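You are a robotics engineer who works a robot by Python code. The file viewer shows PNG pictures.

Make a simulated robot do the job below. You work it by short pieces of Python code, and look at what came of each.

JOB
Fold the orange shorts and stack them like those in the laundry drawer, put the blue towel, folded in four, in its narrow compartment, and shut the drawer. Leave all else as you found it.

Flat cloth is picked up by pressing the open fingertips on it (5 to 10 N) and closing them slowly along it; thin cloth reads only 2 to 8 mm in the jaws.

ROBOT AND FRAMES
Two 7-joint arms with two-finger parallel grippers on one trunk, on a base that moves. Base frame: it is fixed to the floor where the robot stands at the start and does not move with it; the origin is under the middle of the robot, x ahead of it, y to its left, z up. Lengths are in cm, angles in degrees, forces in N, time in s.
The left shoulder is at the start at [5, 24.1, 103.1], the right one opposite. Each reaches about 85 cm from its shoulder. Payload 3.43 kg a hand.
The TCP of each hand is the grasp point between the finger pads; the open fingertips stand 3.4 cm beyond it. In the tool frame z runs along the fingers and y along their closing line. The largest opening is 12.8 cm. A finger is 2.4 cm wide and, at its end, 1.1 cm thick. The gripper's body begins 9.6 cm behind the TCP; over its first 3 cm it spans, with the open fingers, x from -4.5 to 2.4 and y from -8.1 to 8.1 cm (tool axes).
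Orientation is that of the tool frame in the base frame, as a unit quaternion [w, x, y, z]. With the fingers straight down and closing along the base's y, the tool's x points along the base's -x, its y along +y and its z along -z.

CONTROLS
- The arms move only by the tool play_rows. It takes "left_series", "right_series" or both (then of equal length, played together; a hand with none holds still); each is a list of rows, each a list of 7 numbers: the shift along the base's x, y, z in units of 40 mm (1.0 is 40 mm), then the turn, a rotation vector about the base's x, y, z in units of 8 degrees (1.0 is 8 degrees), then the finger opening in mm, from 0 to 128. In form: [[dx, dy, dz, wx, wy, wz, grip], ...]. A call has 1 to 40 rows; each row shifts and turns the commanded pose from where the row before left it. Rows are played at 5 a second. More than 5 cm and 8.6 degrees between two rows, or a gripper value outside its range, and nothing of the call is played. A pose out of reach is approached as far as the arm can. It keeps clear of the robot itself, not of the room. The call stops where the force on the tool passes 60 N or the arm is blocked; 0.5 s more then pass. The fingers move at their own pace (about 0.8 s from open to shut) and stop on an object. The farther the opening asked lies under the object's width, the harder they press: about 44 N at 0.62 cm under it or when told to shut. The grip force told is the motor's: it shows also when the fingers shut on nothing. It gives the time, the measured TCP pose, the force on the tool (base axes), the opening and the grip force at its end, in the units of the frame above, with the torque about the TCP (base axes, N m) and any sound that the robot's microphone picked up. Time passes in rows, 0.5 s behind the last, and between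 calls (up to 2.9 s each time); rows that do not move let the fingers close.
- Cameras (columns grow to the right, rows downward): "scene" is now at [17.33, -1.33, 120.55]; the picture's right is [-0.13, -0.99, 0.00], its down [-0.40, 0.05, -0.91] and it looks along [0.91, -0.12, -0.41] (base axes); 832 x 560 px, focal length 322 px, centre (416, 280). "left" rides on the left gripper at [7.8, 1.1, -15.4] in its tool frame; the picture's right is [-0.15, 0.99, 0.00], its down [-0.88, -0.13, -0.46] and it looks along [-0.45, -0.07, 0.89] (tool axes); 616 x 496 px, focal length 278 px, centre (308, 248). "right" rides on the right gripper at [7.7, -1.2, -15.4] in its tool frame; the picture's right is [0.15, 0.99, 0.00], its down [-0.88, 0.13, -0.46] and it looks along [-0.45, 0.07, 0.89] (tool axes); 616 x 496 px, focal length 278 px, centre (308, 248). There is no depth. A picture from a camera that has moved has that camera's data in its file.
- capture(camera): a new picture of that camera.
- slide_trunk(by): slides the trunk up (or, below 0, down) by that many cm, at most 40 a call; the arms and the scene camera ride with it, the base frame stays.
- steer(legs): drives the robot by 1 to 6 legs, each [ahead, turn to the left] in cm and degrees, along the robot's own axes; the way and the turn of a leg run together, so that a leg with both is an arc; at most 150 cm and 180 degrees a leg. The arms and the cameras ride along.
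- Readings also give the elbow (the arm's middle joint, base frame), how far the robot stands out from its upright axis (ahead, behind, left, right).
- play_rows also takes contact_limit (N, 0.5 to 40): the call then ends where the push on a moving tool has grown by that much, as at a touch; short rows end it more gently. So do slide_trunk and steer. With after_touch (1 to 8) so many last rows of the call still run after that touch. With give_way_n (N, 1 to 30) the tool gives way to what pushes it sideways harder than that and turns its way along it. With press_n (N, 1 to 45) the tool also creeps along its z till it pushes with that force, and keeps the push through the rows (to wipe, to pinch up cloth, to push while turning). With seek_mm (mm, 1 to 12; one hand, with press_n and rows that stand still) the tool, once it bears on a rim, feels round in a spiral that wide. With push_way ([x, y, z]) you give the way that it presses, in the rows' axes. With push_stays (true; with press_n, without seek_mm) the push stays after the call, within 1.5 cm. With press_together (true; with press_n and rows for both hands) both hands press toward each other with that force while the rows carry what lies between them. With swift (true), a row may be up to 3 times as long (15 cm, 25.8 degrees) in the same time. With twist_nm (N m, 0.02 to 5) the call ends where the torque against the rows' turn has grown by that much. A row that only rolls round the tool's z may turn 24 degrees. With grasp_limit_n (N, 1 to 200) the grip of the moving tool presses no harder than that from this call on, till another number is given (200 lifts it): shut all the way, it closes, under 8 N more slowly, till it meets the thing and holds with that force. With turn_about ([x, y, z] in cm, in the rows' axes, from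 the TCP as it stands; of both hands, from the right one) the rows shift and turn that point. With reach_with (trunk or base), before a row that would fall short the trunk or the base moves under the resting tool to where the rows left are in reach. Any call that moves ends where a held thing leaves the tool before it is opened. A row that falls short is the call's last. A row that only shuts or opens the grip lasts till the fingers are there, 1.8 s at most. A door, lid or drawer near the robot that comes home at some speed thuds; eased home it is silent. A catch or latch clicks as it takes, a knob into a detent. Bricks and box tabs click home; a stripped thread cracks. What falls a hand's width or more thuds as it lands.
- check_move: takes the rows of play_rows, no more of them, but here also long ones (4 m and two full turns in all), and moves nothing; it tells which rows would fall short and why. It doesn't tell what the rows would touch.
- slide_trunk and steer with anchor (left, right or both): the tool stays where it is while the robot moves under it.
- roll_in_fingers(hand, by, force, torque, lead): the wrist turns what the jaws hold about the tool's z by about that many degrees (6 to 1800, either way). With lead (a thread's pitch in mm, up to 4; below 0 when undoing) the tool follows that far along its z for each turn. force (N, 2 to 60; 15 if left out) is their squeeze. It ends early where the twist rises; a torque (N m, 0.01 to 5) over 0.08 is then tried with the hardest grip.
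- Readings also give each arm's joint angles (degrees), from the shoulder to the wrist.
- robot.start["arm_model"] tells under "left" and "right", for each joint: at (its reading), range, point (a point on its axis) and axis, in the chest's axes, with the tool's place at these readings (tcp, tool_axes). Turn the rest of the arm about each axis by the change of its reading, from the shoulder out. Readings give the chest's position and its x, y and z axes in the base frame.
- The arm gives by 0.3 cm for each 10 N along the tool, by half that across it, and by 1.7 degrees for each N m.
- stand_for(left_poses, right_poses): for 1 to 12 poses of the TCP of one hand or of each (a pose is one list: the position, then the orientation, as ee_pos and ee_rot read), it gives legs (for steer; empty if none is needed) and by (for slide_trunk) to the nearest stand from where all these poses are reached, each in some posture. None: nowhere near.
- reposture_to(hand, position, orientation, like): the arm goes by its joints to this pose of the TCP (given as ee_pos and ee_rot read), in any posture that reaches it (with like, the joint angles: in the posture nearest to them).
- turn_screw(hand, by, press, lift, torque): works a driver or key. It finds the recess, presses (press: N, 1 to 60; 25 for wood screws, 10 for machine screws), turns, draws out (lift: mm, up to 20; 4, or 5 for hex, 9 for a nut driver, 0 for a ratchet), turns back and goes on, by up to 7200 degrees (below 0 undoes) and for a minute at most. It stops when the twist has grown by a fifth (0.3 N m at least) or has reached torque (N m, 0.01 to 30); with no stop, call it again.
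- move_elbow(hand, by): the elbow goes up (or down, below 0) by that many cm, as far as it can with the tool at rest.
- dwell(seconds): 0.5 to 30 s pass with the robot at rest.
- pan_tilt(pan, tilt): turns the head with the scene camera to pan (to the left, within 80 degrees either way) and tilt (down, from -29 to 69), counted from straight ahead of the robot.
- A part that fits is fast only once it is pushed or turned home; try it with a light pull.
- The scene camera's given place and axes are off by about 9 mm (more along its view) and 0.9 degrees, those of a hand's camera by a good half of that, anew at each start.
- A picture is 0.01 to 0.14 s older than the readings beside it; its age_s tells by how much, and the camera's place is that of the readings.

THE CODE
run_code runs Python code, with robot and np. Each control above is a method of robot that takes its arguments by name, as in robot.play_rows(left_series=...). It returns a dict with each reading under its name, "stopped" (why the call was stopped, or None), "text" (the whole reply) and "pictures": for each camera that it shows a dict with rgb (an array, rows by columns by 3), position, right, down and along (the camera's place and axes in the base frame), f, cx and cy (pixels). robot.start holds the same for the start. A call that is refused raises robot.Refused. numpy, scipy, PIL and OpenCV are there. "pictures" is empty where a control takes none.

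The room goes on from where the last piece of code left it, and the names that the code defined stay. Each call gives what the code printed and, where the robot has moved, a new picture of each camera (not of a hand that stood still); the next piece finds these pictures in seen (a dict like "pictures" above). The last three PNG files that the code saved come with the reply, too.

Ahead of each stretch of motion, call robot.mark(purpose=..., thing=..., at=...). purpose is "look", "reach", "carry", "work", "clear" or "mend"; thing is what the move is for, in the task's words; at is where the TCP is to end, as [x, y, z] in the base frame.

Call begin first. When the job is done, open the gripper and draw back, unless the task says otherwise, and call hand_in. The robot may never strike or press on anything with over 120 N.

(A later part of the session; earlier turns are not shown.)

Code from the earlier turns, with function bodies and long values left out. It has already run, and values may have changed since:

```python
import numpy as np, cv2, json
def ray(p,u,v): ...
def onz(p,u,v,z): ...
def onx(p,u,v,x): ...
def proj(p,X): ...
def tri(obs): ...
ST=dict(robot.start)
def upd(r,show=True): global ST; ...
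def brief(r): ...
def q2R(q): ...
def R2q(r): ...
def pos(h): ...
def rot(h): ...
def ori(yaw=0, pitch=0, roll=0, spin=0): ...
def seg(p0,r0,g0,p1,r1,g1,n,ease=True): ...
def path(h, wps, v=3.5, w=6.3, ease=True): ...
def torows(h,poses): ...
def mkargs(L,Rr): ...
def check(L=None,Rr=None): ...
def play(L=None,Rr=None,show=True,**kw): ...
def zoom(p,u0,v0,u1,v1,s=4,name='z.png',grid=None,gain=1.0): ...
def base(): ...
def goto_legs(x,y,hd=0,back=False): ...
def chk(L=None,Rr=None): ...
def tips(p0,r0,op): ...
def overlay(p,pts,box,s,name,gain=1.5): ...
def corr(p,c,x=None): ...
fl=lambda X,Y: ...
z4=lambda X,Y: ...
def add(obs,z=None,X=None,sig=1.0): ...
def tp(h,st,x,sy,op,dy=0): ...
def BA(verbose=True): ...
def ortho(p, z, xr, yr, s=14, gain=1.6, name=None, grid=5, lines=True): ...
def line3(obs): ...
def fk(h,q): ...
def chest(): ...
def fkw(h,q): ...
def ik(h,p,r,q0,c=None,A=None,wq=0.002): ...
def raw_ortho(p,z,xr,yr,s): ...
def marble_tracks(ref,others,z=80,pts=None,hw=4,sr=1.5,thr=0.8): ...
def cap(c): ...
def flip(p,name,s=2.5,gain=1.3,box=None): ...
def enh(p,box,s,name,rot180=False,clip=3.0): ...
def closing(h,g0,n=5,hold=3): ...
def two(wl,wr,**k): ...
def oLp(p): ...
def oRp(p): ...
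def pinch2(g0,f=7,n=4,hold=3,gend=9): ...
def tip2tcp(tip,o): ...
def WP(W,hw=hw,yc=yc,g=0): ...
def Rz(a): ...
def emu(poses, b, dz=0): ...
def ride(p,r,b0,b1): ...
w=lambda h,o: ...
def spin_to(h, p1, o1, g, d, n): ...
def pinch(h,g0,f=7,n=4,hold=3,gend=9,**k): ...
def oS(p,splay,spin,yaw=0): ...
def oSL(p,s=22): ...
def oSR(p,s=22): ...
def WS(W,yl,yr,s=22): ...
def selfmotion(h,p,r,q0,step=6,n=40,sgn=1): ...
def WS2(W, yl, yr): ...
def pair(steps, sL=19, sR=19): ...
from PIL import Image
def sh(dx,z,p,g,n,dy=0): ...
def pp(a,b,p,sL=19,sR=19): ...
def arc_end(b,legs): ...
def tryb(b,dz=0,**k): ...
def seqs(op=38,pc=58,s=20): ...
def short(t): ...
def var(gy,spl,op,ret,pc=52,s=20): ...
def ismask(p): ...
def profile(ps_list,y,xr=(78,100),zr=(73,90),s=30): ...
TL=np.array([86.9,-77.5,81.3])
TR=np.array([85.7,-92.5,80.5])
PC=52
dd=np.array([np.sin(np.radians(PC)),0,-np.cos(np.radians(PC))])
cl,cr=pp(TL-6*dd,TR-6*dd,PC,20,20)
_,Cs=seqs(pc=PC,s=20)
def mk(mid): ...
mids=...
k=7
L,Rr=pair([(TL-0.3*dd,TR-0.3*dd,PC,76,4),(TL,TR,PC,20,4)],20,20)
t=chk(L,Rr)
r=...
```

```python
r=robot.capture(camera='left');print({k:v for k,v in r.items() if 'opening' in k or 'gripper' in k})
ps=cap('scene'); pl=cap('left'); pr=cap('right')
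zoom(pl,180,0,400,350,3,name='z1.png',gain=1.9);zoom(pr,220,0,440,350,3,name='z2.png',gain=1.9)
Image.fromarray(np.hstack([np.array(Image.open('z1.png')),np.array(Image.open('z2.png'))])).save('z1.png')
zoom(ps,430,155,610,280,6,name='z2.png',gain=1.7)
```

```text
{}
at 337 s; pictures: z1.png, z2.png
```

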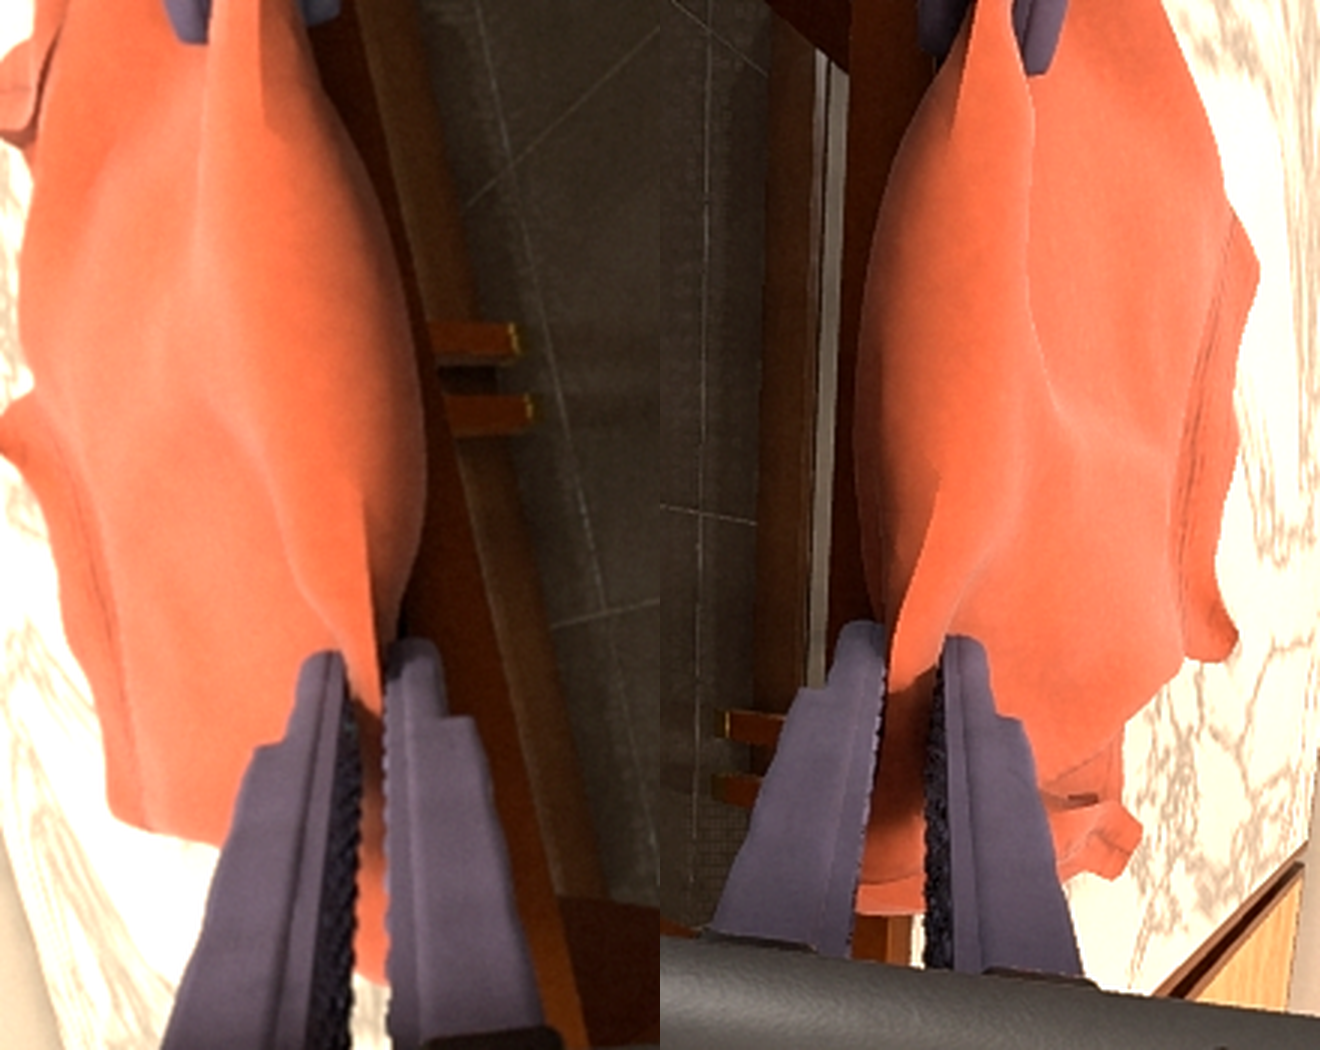

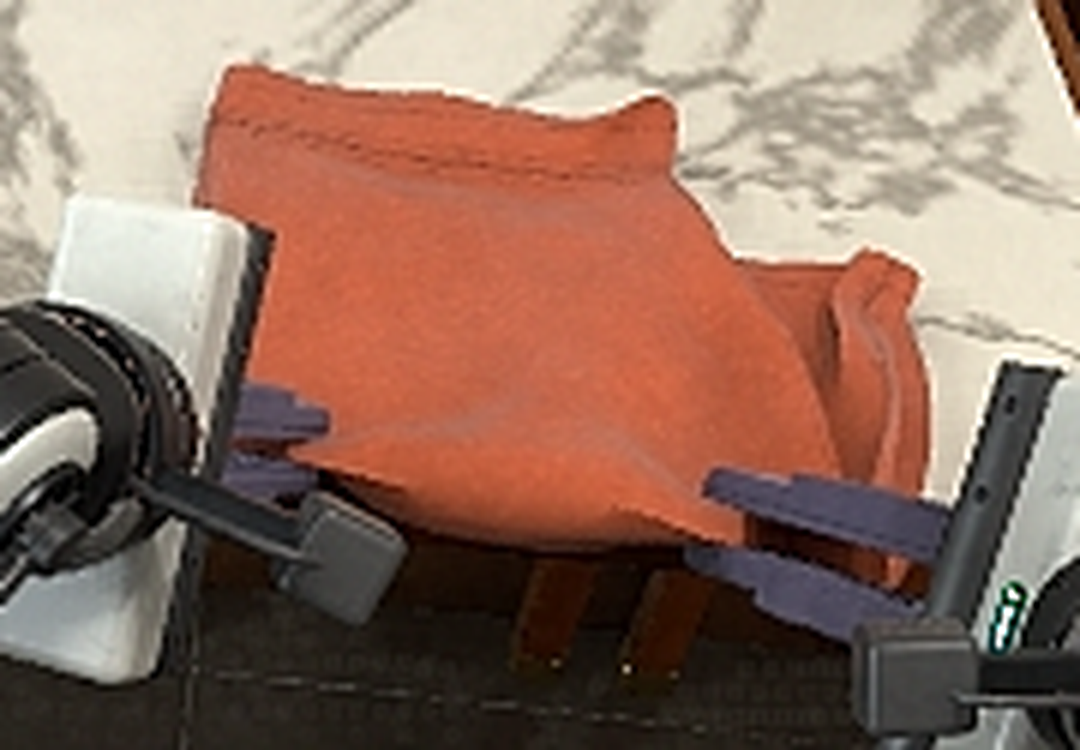

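```python
st=[((87.6,-77.5,86),(86.4,-92.5,85.4),48,0,3),((88,-77.5,96),(87,-92.5,95.6),40,0,5),((87,-76.5,106),(86.4,-91.5,105.8),32,0,6)]
L,Rr=pair(st,20,20);t=chk(L,Rr);print(t)
if t.startswith('every'):
    robot.mark(purpose='carry',thing='orange shorts',at=[float(v) for v in L[-1][0]])
    r=play(L,Rr)
    ps=cap('scene'); pl=cap('left'); pr=cap('right')
```

```text
every row is in reach
t 340.6 stopped None base [19.97, -75.48, 13.5] trunk [-31.3, 8.8]
   left [85.44, -75.35, 108.64] [0.068, -0.622, 0.718, -0.306] F [0.6, -1.3, -2.1] op 0.72 gf 28.7 J [89.9, -15.6, -45.7, 39.1, -124.6, 79.6, -65.5]
   right [84.6, -92.67, 108.09] [0.073, 0.652, 0.69, 0.304] F [-0.6, 1.3, -2.2] op 1.05 gf 39.6 J [79.1, 56.8, -50.5, 94.3, -103.0, 85.2, -47.5]
   extra: ["left joints allow a turn about the tool's z of: [110.0, -70.0]", "right joints allow a turn about the tool's z of: [220.0, -120.0]"]
at 342 s; pictures: scene, right, left
```

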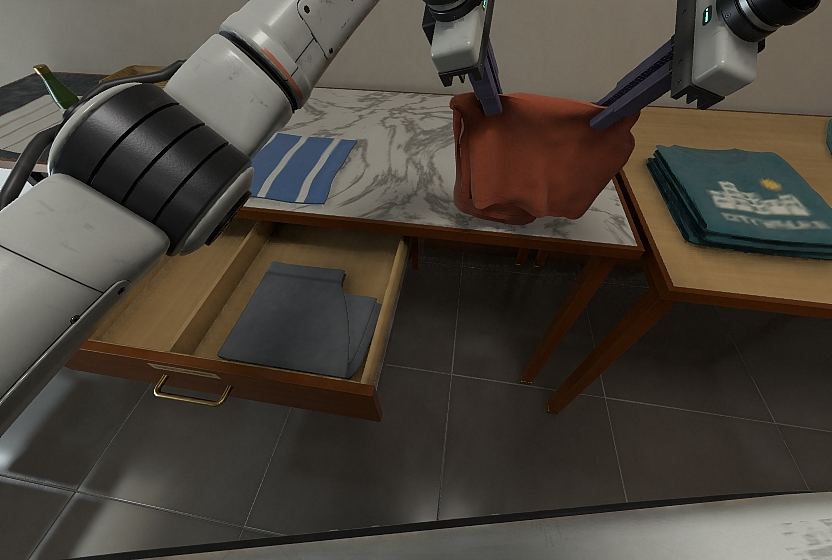

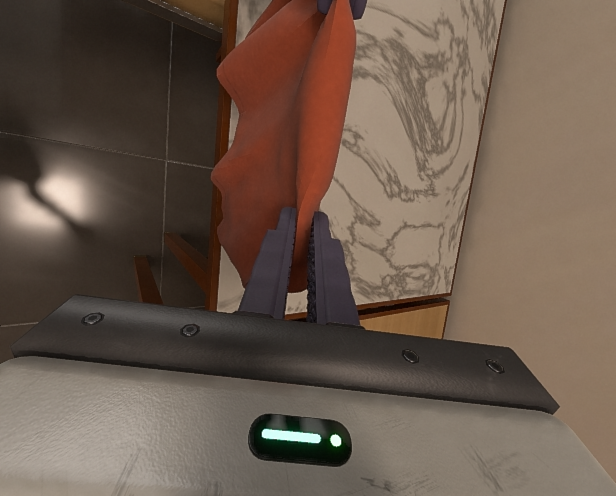

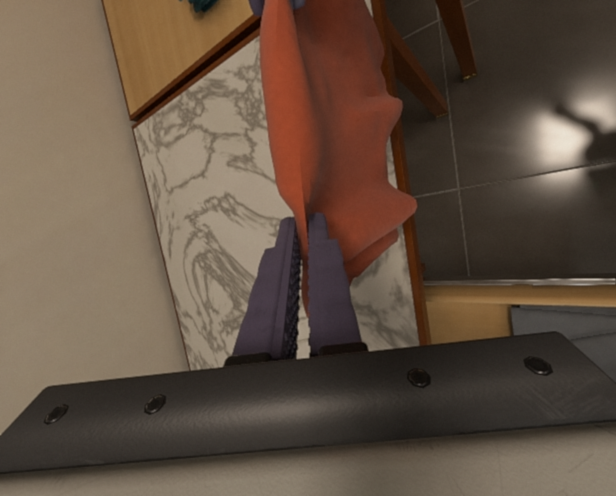

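```python
zoom(ps,430,70,660,240,5,name='z1.png',grid=20,gain=2.0)
def onplane_x(p,x,yr,zr,s=20,gain=2.0,name='z2.png'):
    ys=np.arange(yr[1],yr[0],-1/s);zs=np.arange(zr[1],zr[0],-1/s);Y,Z=np.meshgrid(ys,zs)
    uv=proj(p,np.stack([np.full_like(Y,x),Y,Z],-1)).astype(np.float32)
    im=np.ascontiguousarray(np.clip(cv2.remap(p['rgb'],uv[...,0],uv[...,1],cv2.INTER_CUBIC)*gain,0,255).astype(np.uint8));ov=im.copy()
    for y in range(int(np.ceil(yr[0]/5))*5,int(yr[1])+1,5):
        c=int((yr[1]-y)*s);cv2.line(ov,(c,0),(c,im.shape[0]),(0,255,255),1)
    for z in range(int(np.ceil(zr[0]/5))*5,int(zr[1])+1,5):
        c=int((zr[1]-z)*s);cv2.line(ov,(0,c),(im.shape[1],c),(0,255,255),1)
    im=cv2.addWeighted(im,.7,ov,.3,0)
    for y in range(int(np.ceil(yr[0]/5))*5,int(yr[1])+1,5): cv2.putText(im,str(y),(int((yr[1]-y)*s)-14,12),0,0.45,(0,0,255),1)
    for z in range(int(np.ceil(zr[0]/5))*5,int(zr[1])+1,5): cv2.putText(im,str(z),(2,int((zr[1]-z)*s)+4),0,0.45,(0,0,255),1)
    Image.fromarray(im).save(name)
onplane_x(ps,87.5,(-105,-62),(76,114))
```

```text
at 342 s; pictures: z1.png, z2.png
```

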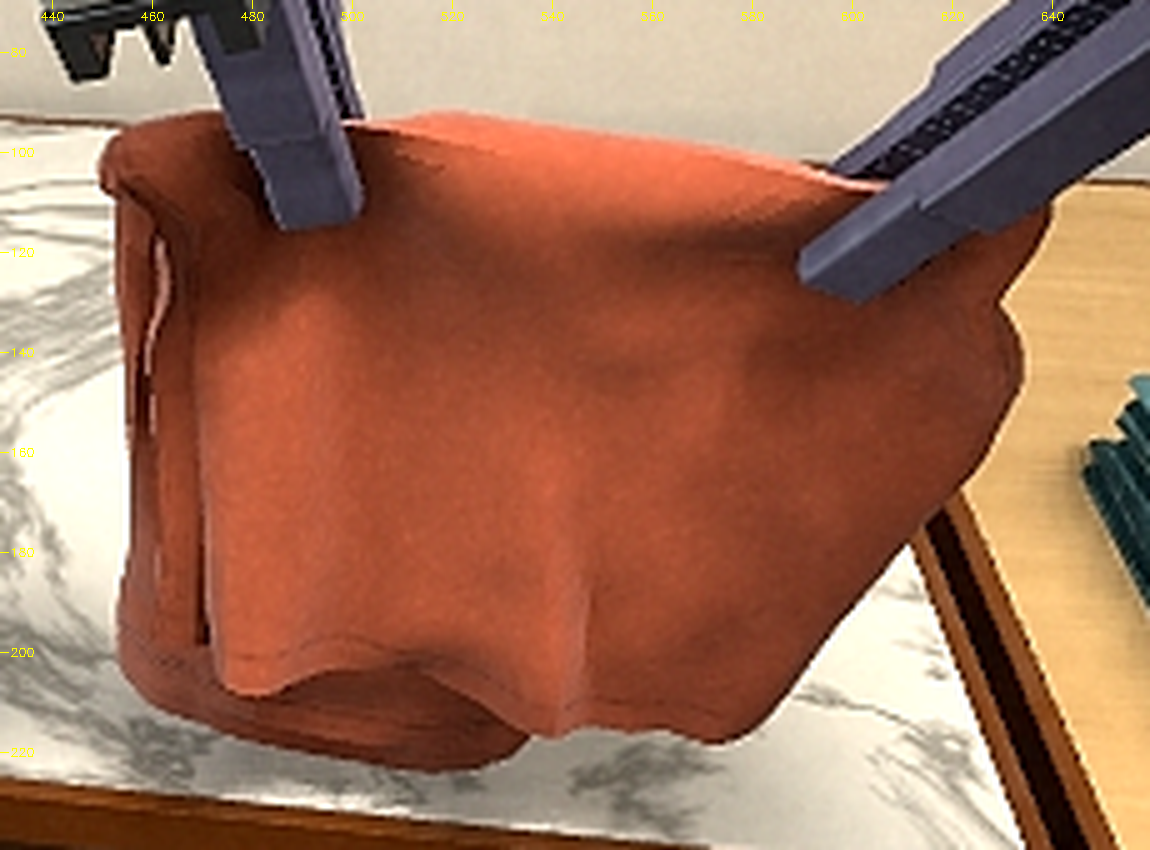

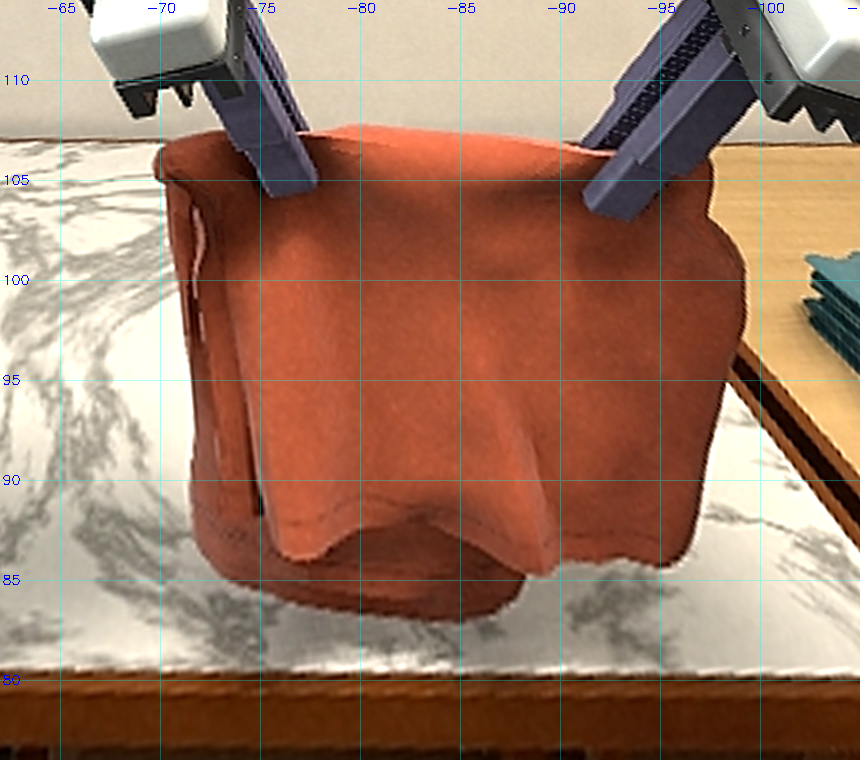

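```python
def P2(x,y,z,p,n,g=0,dx=0.0,dz=0.5): return ((x-dx/2,y,z+dz/2),(x+dx/2,y-15.0,z-dz/2),p,g,n)
st=[P2(85.3,-75,105.8,32,2),P2(82.3,-68,105,31,3),P2(80.8,-56,104,30,4),P2(80.6,-43,102.5,30,4),P2(80.6,-36.5,99.5,30,3),P2(80.6,-33.9,96,30,2),P2(80.6,-33.5,94.2,30,2)]
L,Rr=pair(st,20,20);t=chk(L,Rr);print(len(L),t)
fin=[pp((71,-33.5,80),(71,-48.5,80),24,20,20),pp((60,-33.5,69.8),(60.5,-48.5,69.8),17,20,20)]
print(short(chk(L+[c[0] for c in fin],Rr+[c[1] for c in fin])))
if t.startswith('every'):
    robot.mark(purpose='carry',thing='orange shorts',at=[float(v) for v in L[-1][0]])
    r=play(L,Rr)
    ps=cap('scene'); pl=cap('left'); pr=cap('right');print(ST['left_elbow'],ST['right_elbow'])
```

```text
20 every row is in reach
OK
t 347.0 stopped None base [19.97, -75.48, 13.5] trunk [-31.3, 8.8]
   left [79.0, -32.37, 97.16] [0.076, -0.641, 0.709, -0.284] F [-1.2, -3.0, -1.1] op 0.72 gf 28.4 J [67.5, 31.5, -30.9, 58.3, -113.4, 87.4, -98.9]
   right [79.02, -49.74, 96.63] [0.051, 0.644, 0.697, 0.312] F [0.0, 1.8, -1.0] op 1.04 gf 38.8 J [81.3, -4.3, -72.6, 61.7, -129.5, 72.5, -16.6]
   extra: ["left joints allow a turn about the tool's z of: [70.0, -290.0]", "right joints allow a turn about the tool's z of: [170.0, -160.0]"]
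[40.4, -30.2, 105.5] [59.1, -86.7, 110.2]
at 348 s; pictures: scene, right, left
```

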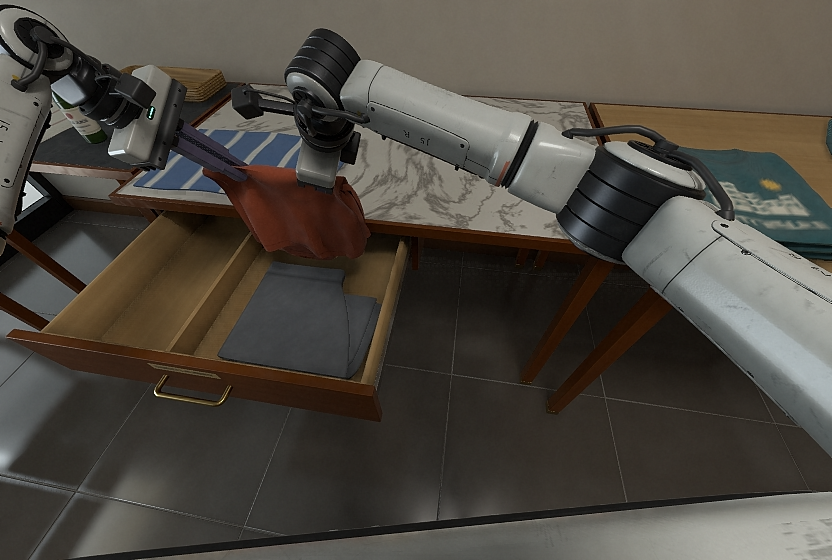

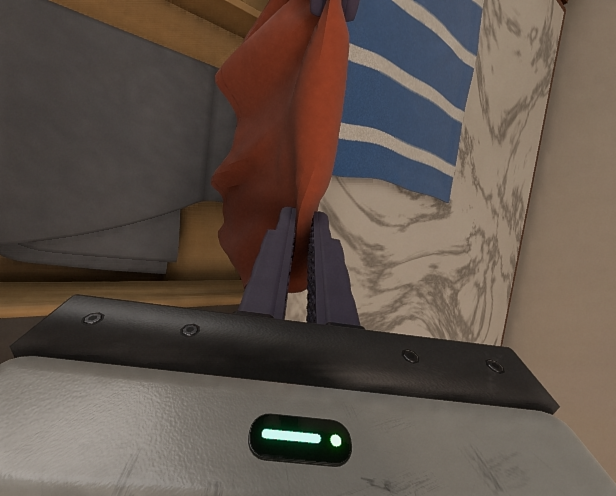

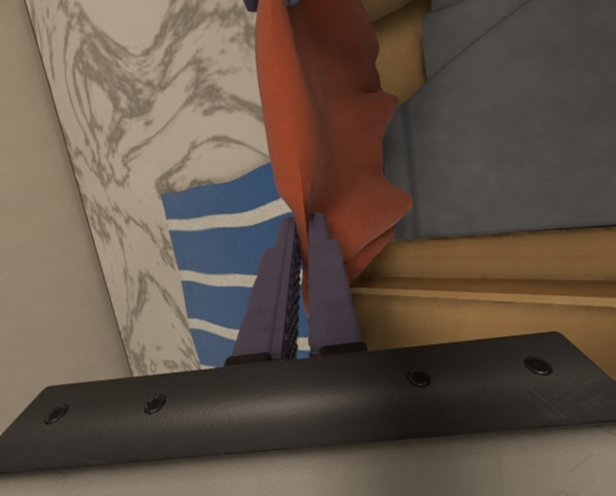

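```python
zoom(ps,220,190,400,300,7,name='z1.png',grid=10,gain=2.6)
zoom(pl,320,60,450,310,4,name='z2.png',grid=10,gain=2.3)
zoom(pr,170,20,300,320,4,name='z3.png',grid=10,gain=2.3)
```

```text
at 348 s; pictures: z1.png, z2.png, z3.png
```

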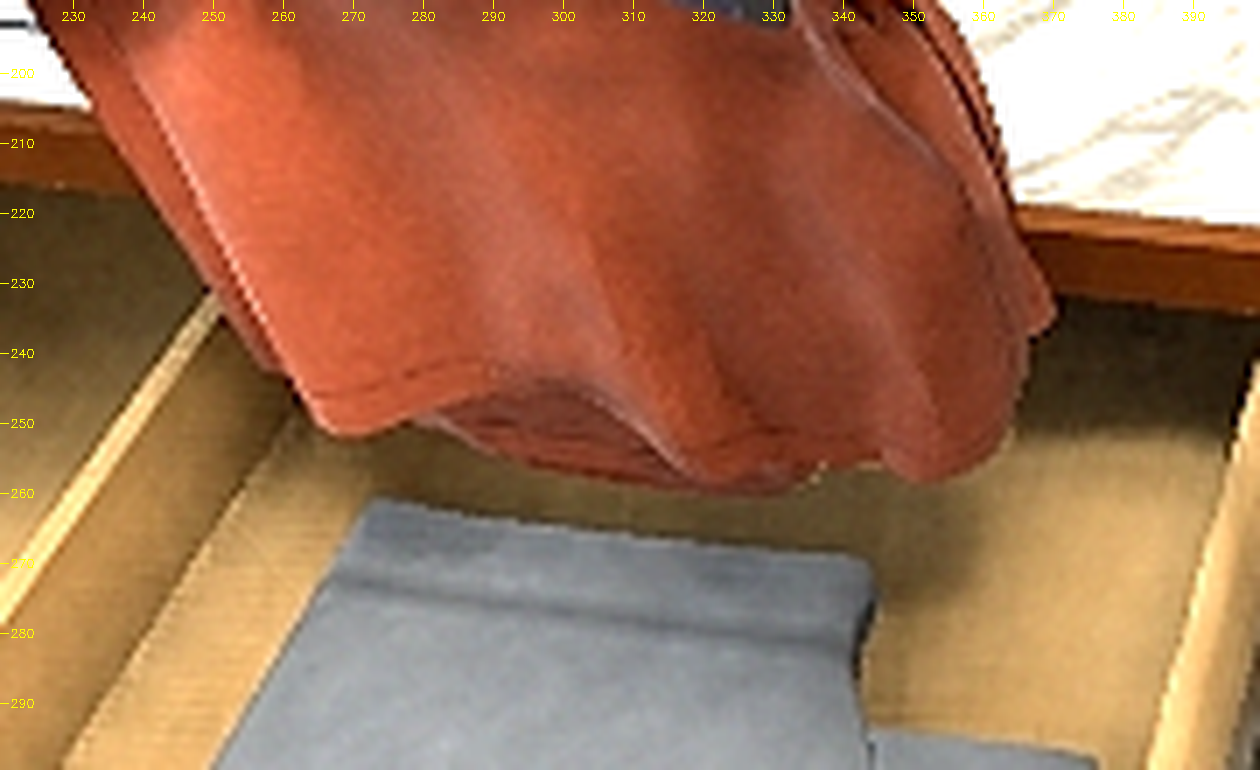

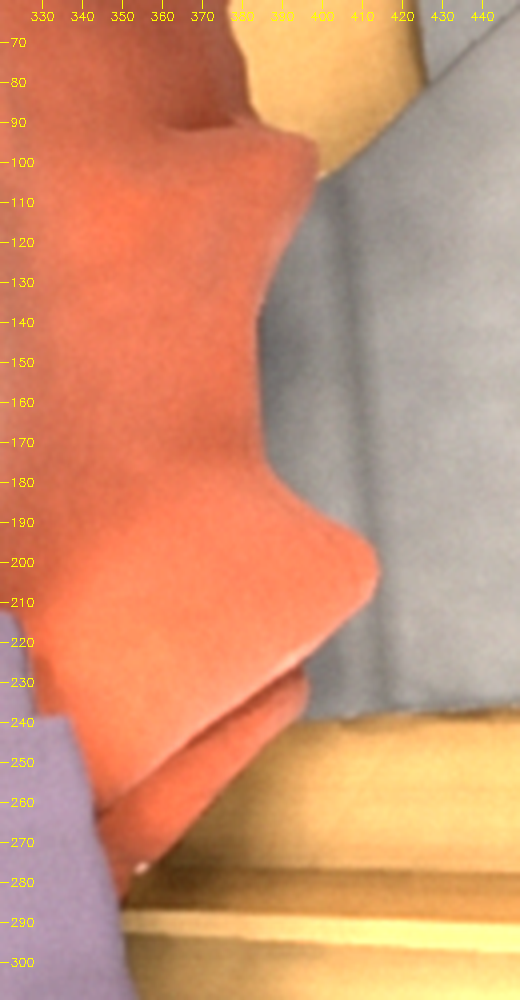

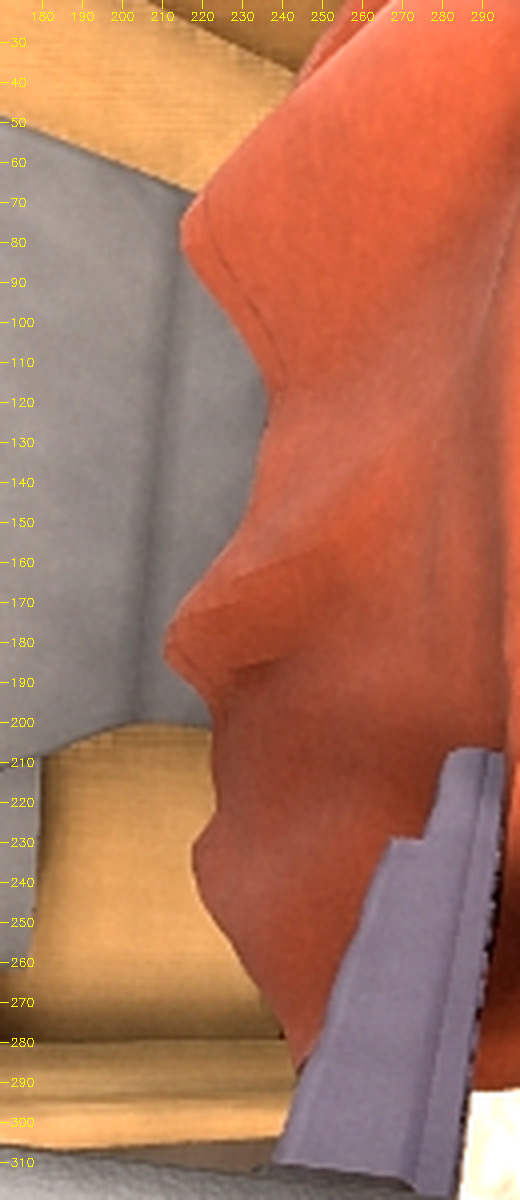

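```python
print('hem bump L',tri([(ps,268,251.5),(pl,414,202),(pr,215,78)]))
print('hem bump M',tri([(ps,321,258),(pl,398,98),(pr,210.5,182)]))
print('hem R',tri([(ps,353,258),(pr,218,235)]))
for z in (69,70,71,72):
    print(z,[np.round(onz(ps,u,v,z),1) for u,v in [(259,243),(285,253),(305,258),(325,260),(334,258)]])
print(np.round(onz(ps,370,235,76),1))
```

```text
hem bump L (array([ 77.08, -33.5 ,  77.69]), [[0.7, 0.4], [-1.9, -1.0], [-1.2, -3.3]])
hem bump M (array([ 77.86, -44.82,  76.64]), [[0.2, 0.2], [-1.3, -0.6], [-0.7, -1.3]])
hem R (array([ 79.63, -51.26,  75.82]), [[-0.1, 0.1], [0.1, 0.2]])
69 [array([ 87.3, -22.6,  69. ]), array([ 84.8, -30.9,  69. ]), array([ 83.9, -36.5,  69. ]), array([ 84. , -41.7,  69. ]), array([ 85. , -43.7,  69. ])]
70 [array([ 86.3, -23.5,  70. ]), array([ 84. , -31.6,  70. ]), array([ 83.1, -37.2,  70. ]), array([ 83.1, -42.2,  70. ]), array([ 84.1, -44.2,  70. ])]
71 [array([ 85.4, -24.4,  71. ]), array([ 83.1, -32.3,  71. ]), array([ 82.2, -37.8,  71. ]), array([ 82.3, -42.8,  71. ]), array([ 83.2, -44.7,  71. ])]
72 [array([ 84.5, -25.2,  72. ]), array([ 82.2, -33. ,  72. ]), array([ 81.4, -38.4,  72. ]), array([ 81.4, -43.3,  72. ]), array([ 82.4, -45.2,  72. ])]
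[ 87.2 -53.2  76. ]
at 348 s; pictures: none, as the robot has not moved
```

```python
st=[P2(82.0,-33.6,91.2,31,2),P2(81.2,-33.6,88.8,31,2),P2(79.3,-33.6,85.6,30,2,dx=0.2,dz=0.4),P2(74.6,-33.6,81.6,28,4,dx=0.3,dz=0.3)]
L,Rr=pair(st,20,20);t=chk(L,Rr);print(len(L),t)
if t.startswith('every'):
    robot.mark(purpose='carry',thing='orange shorts',at=[float(v) for v in L[-1][0]])
    r=play(L,Rr)
    ps=cap('scene'); pl=cap('left'); pr=cap('right');print(ST['left_elbow'],ST['right_elbow'])
    zoom(ps,200,210,400,330,6,name='z1.png',grid=10,gain=2.6)
```

```text
10 every row is in reach
t 350.8 stopped None base [19.97, -75.48, 13.5] trunk [-31.3, 8.8]
   left [73.01, -32.62, 84.75] [0.06, -0.654, 0.7, -0.28] F [0.9, -2.0, -0.3] op 0.72 gf 28.7 J [45.8, 39.0, -28.2, 73.3, -111.2, 78.0, -96.7]
   right [73.23, -49.93, 84.31] [0.041, 0.641, 0.709, 0.293] F [-0.2, 0.9, -0.6] op 1.03 gf 38.3 J [69.4, -2.2, -80.9, 70.1, -137.7, 67.6, -7.3]
   extra: ["left joints allow a turn about the tool's z of: [70.0, -290.0]", "right joints allow a turn about the tool's z of: [200.0, -180.0]"]
[33.1, -28.4, 98.2] [57.9, -88.1, 103.6]
at 351 s; pictures: scene, right, left, z1.png
```

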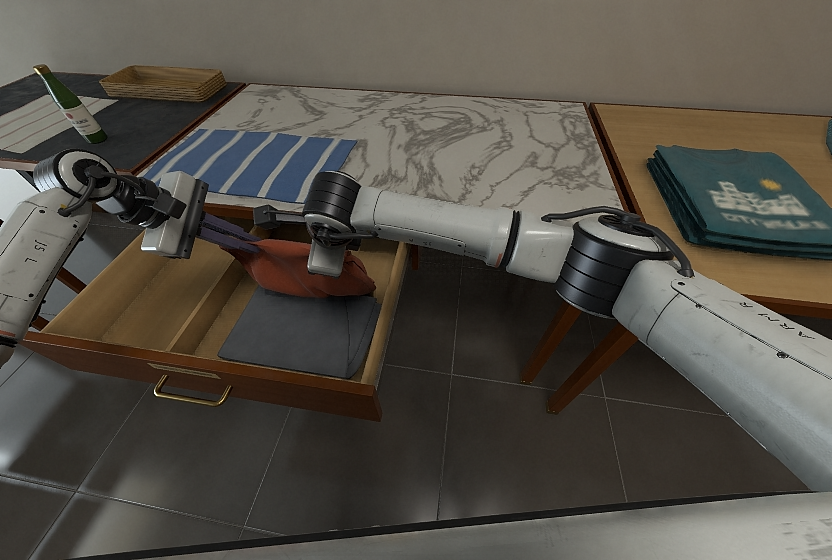

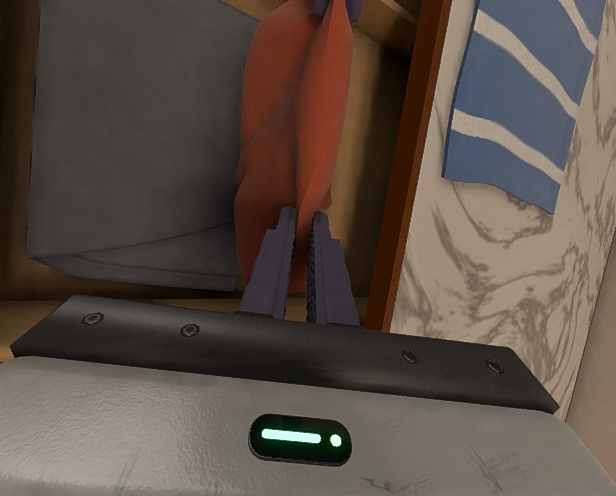

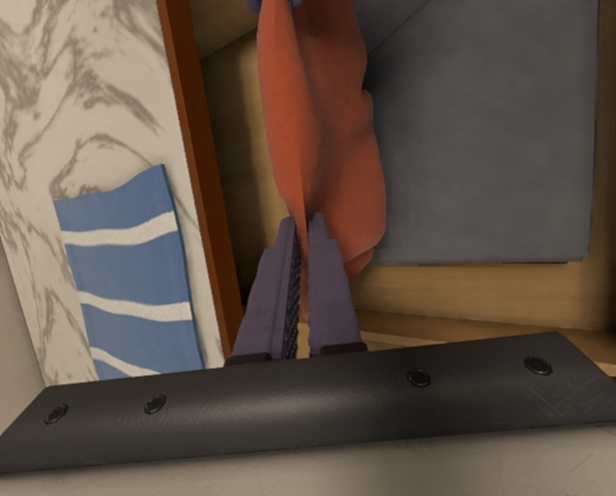

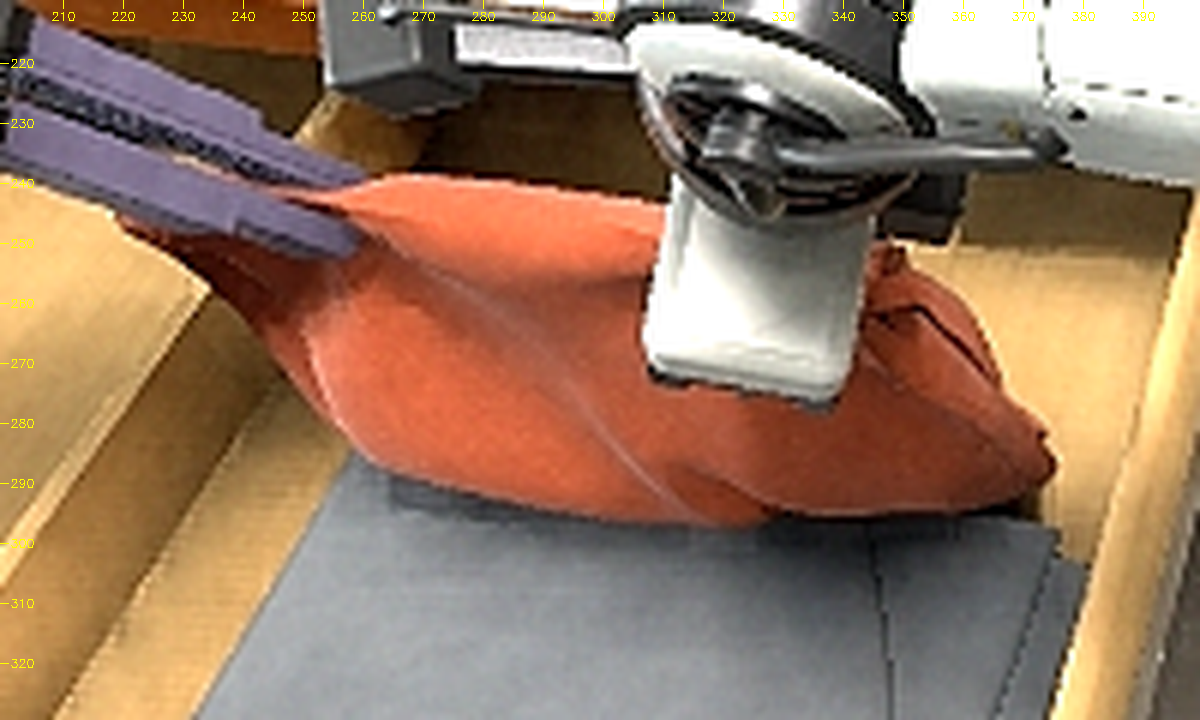

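```python
st=[P2(68.5,-33.6,77.2,24,4,dx=0.4,dz=0.1),P2(62.6,-33.6,72.8,19,4,dx=0.5,dz=0.0)]
L,Rr=pair(st,20,20);t=chk(L,Rr);print(len(L),t)
if t.startswith('every'):
    robot.mark(purpose='carry',thing='orange shorts',at=[float(v) for v in L[-1][0]])
    r=play(L,Rr)
    ps=cap('scene'); pl=cap('left'); pr=cap('right');print(ST['left_elbow'],ST['right_elbow'])
    a=ortho(pl,67.5,(48,92),(-66,-18),s=14,gain=2.0);b=ortho(pr,67.5,(48,92),(-66,-18),s=14,gain=2.0)
    Image.fromarray(np.hstack([a,b])).save('z1.png')
    ortho(ps,67.5,(48,92),(-66,-18),s=14,gain=2.2,name='z2.png')
```

```text
8 every row is in reach
t 353.3 stopped None base [19.97, -75.48, 13.5] trunk [-31.3, 8.8]
   left [61.24, -32.42, 75.73] [-0.003, -0.677, 0.696, -0.238] F [0.8, -3.4, 1.1] op 0.72 gf 28.5 J [24.5, 49.4, -24.3, 86.9, -106.1, 74.9, -94.2]
   right [61.82, -49.77, 75.81] [-0.013, 0.654, 0.718, 0.237] F [0.5, 2.1, -1.1] op 0.99 gf 36.6 J [58.4, -3.1, -85.3, 78.2, -141.7, 69.6, 2.0]
   extra: ["left joints allow a turn about the tool's z of: [80.0, -300.0]", "right joints allow a turn about the tool's z of: [190.0, -200.0]"]
[23.7, -26.3, 96.0] [55.2, -88.2, 98.2]
at 353 s; pictures: scene, right, left, z1.png, z2.png
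```

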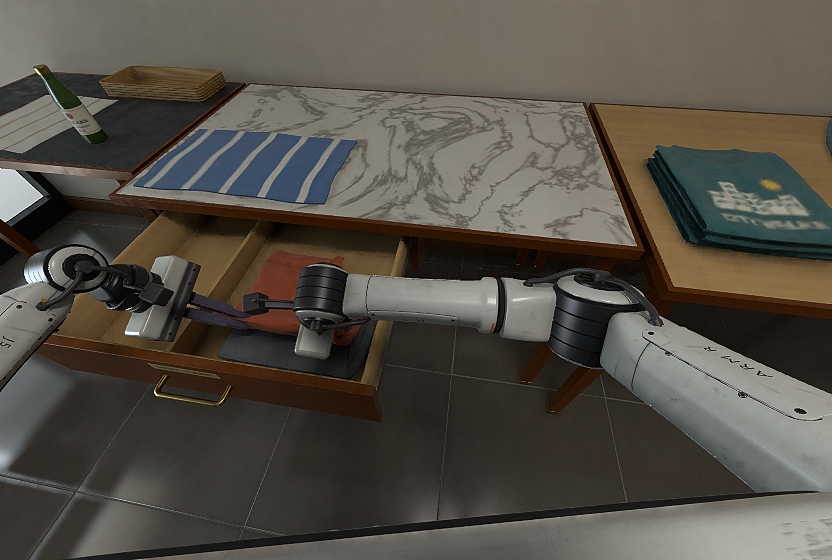

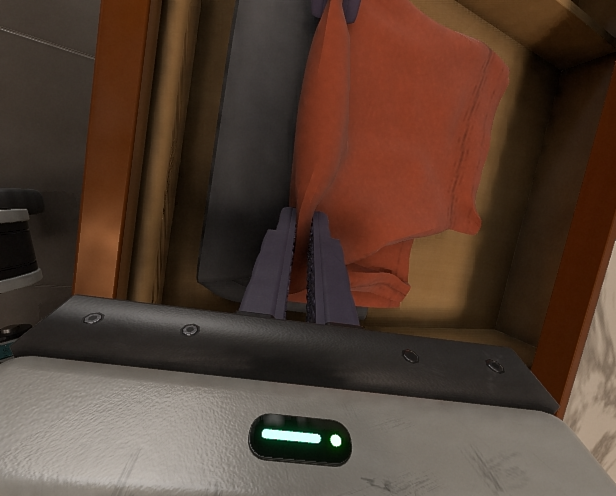

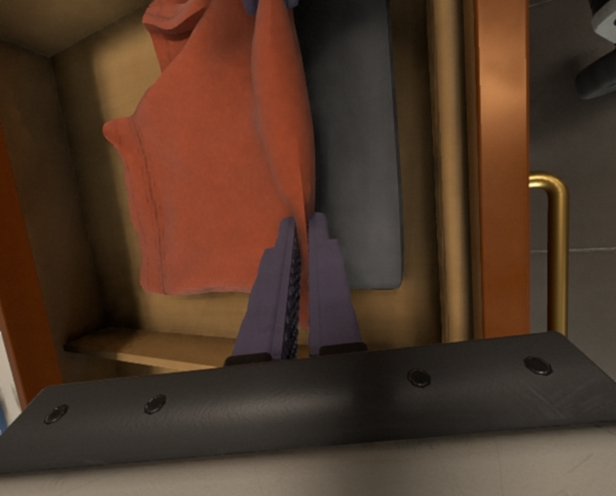

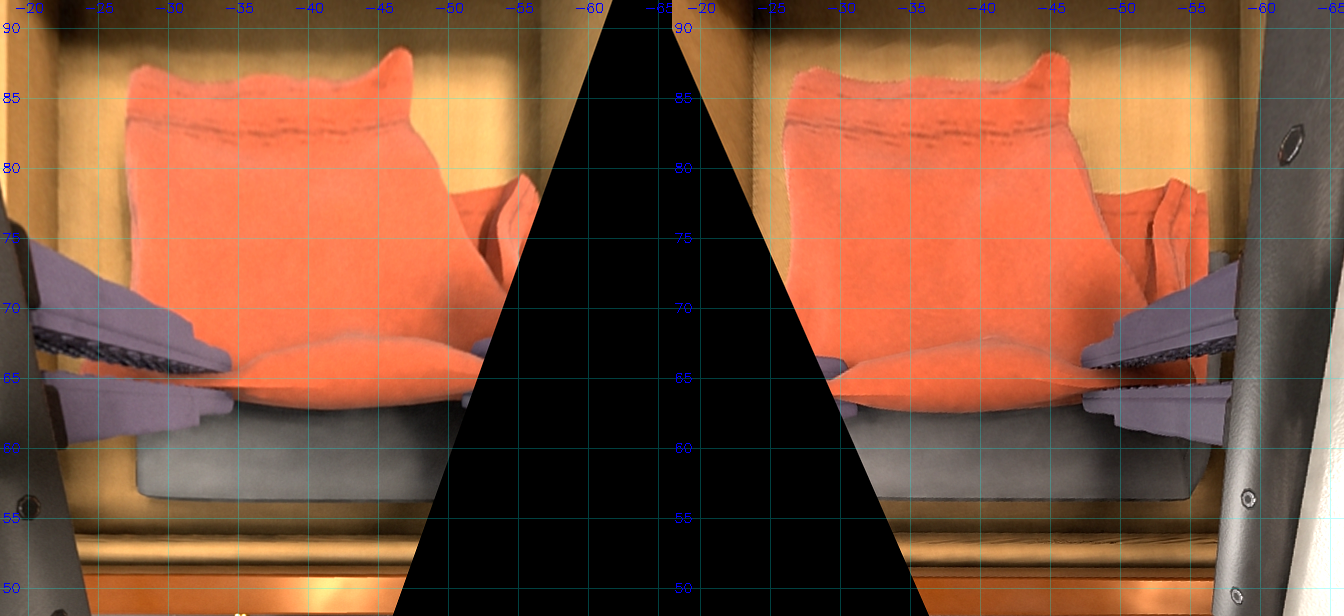

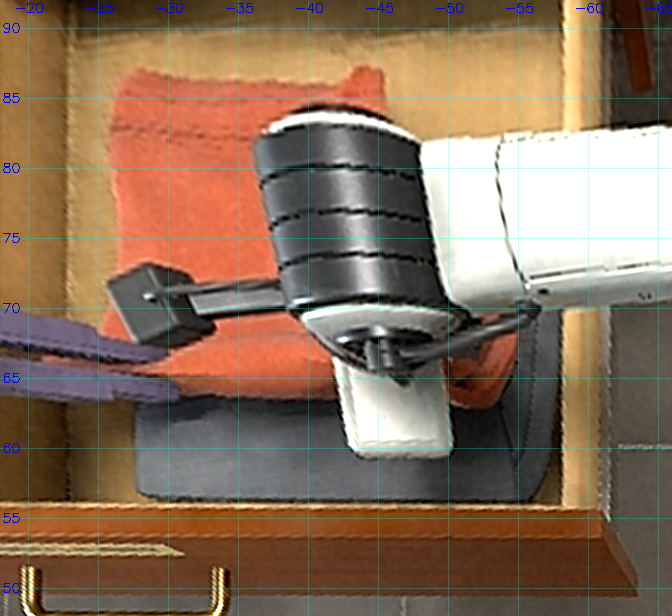

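```python
st=[P2(60.6,-34.1,71.3,17,2,dx=0.4,dz=0),P2(59.3,-34.3,69.7,14,3,dx=0.3,dz=0)]
L,Rr=pair(st,20,20);t=chk(L,Rr);print(len(L),t)
if t.startswith('every'):
    robot.mark(purpose='carry',thing='orange shorts',at=[float(v) for v in L[-1][0]])
    r=play(L,Rr)
    ps=cap('scene'); pl=cap('left'); pr=cap('right')
    a=ortho(pl,67.5,(48,92),(-66,-18),s=14,gain=2.0);b=ortho(pr,67.5,(48,92),(-66,-18),s=14,gain=2.0)
    Image.fromarray(np.hstack([a,b])).save('z1.png')
```

```text
5 every row is in reach
t 354.9 stopped None base [19.97, -75.48, 13.5] trunk [-31.3, 8.8]
   left [58.51, -33.16, 73.02] [-0.035, -0.684, 0.698, -0.209] F [0.9, -2.2, 3.3] op 0.73 gf 29.6 J [22.3, 49.9, -26.3, 87.1, -106.2, 75.8, -93.1]
   right [58.76, -50.46, 72.85] [-0.037, 0.667, 0.714, 0.209] F [2.7, 1.0, 1.3] op 0.97 gf 36.5 J [54.8, -2.8, -86.4, 78.7, -141.2, 68.8, 3.9]
   extra: ["left joints allow a turn about the tool's z of: [80.0, -300.0]", "right joints allow a turn about the tool's z of: [190.0, -200.0]"]
at 355 s; pictures: scene, right, left, z1.png
```

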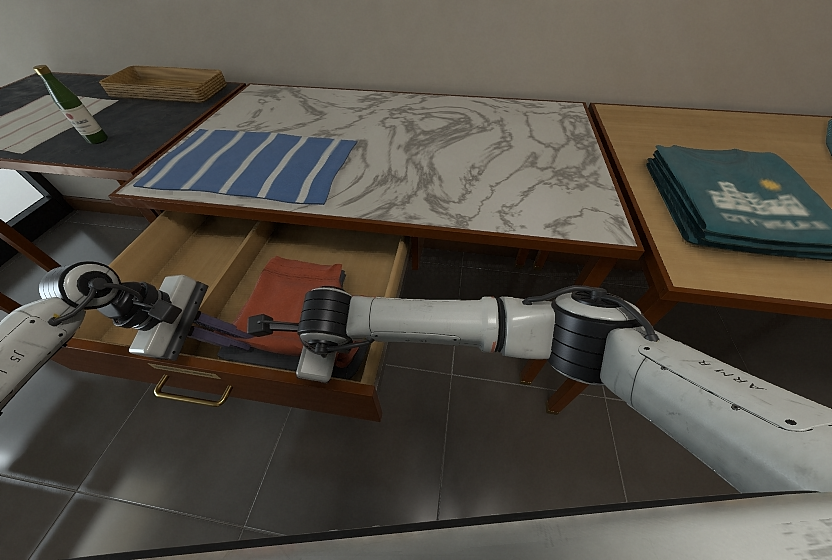

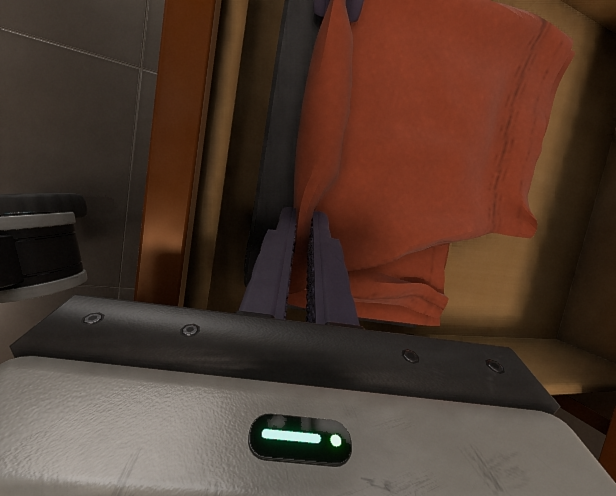

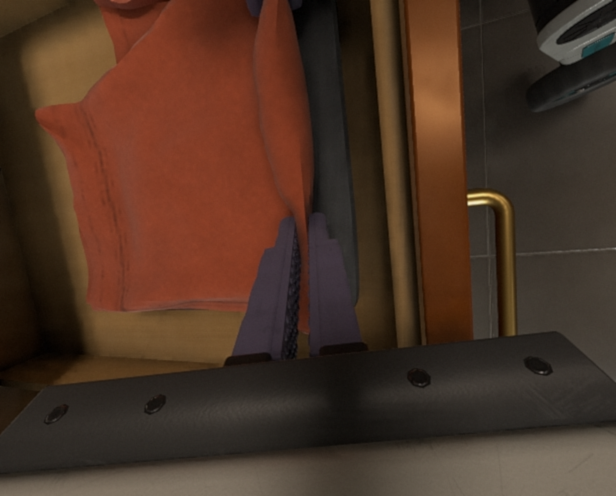

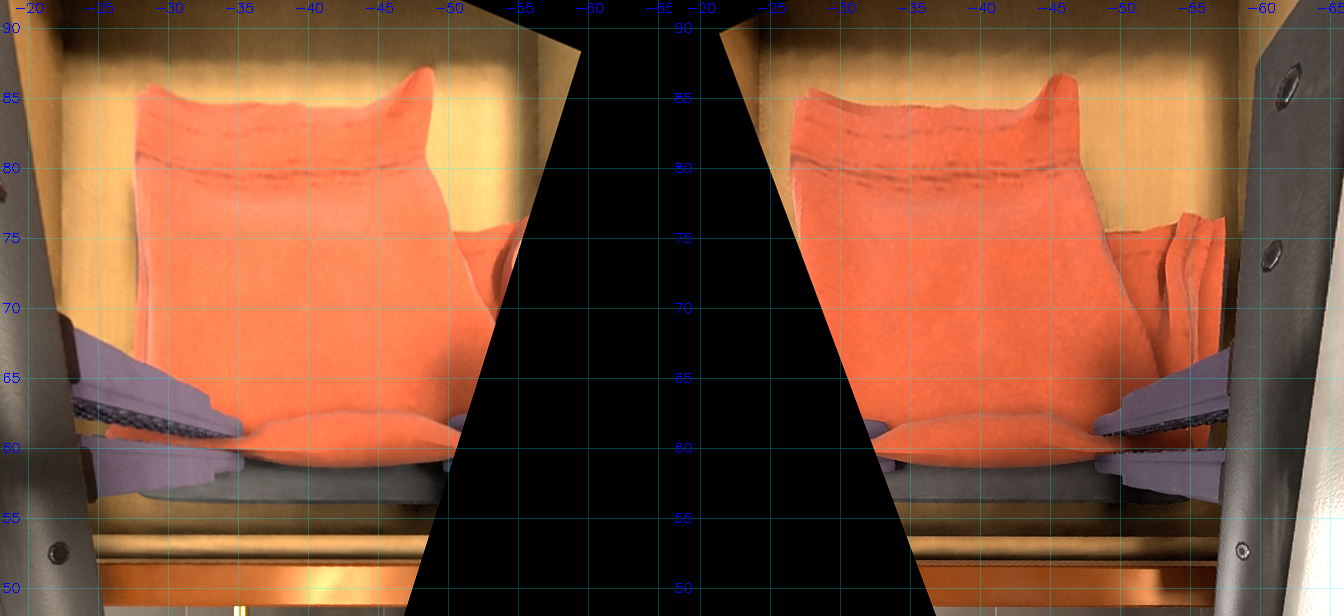

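```python
def P3(x,z,p,n,g,dy=0): return ((x-0.15,-34.3+dy,z),(x+0.15,-49.3-dy,z),p,g,n)
st=[P3(59.0,69.9,12,2,22),P3(58.0,70.0,7,2,22),P3(57.9,73.5,6,2,24),P3(58.5,82,10,3,30,1),P3(61,93,20,4,40,5)]
L,Rr=pair(st,20,20);t=chk(L,Rr);print(len(L),t)
if t.startswith('every'):
    robot.mark(purpose='clear',thing='orange shorts',at=[float(v) for v in L[-1][0]])
    r=play(L,Rr)
    ps=cap('scene'); pl=cap('left'); pr=cap('right')
    a=ortho(pl,68.5,(48,92),(-66,-18),s=14,gain=2.0);b=ortho(pr,68.5,(48,92),(-66,-18),s=14,gain=2.0)
    Image.fromarray(np.hstack([a,b])).save('z1.png')
    zoom(ps,190,230,410,400,5,name='z2.png',gain=2.3)
```

```text
13 every row is in reach
t 358.2 stopped None base [19.97, -75.48, 13.5] trunk [-31.3, 8.8]
   left [59.6, -28.16, 95.86] [-0.002, -0.668, 0.705, -0.239] F [0.3, 0.2, 1.0] op 4.03 gf 0.1 J [42.6, 58.1, -16.8, 91.8, -94.5, 99.1, -88.0]
   right [60.05, -55.54, 95.97] [-0.005, 0.662, 0.71, 0.24] F [-1.1, -0.6, -0.8] op 4.07 gf 0.2 J [74.5, 3.8, -70.7, 103.4, -125.6, 95.6, 8.7]
   extra: ["left joints allow a turn about the tool's z of: [80.0, -260.0]", "right joints allow a turn about the tool's z of: [180.0, -190.0]"]
at 358 s; pictures: scene, right, left, z1.png, z2.png
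```

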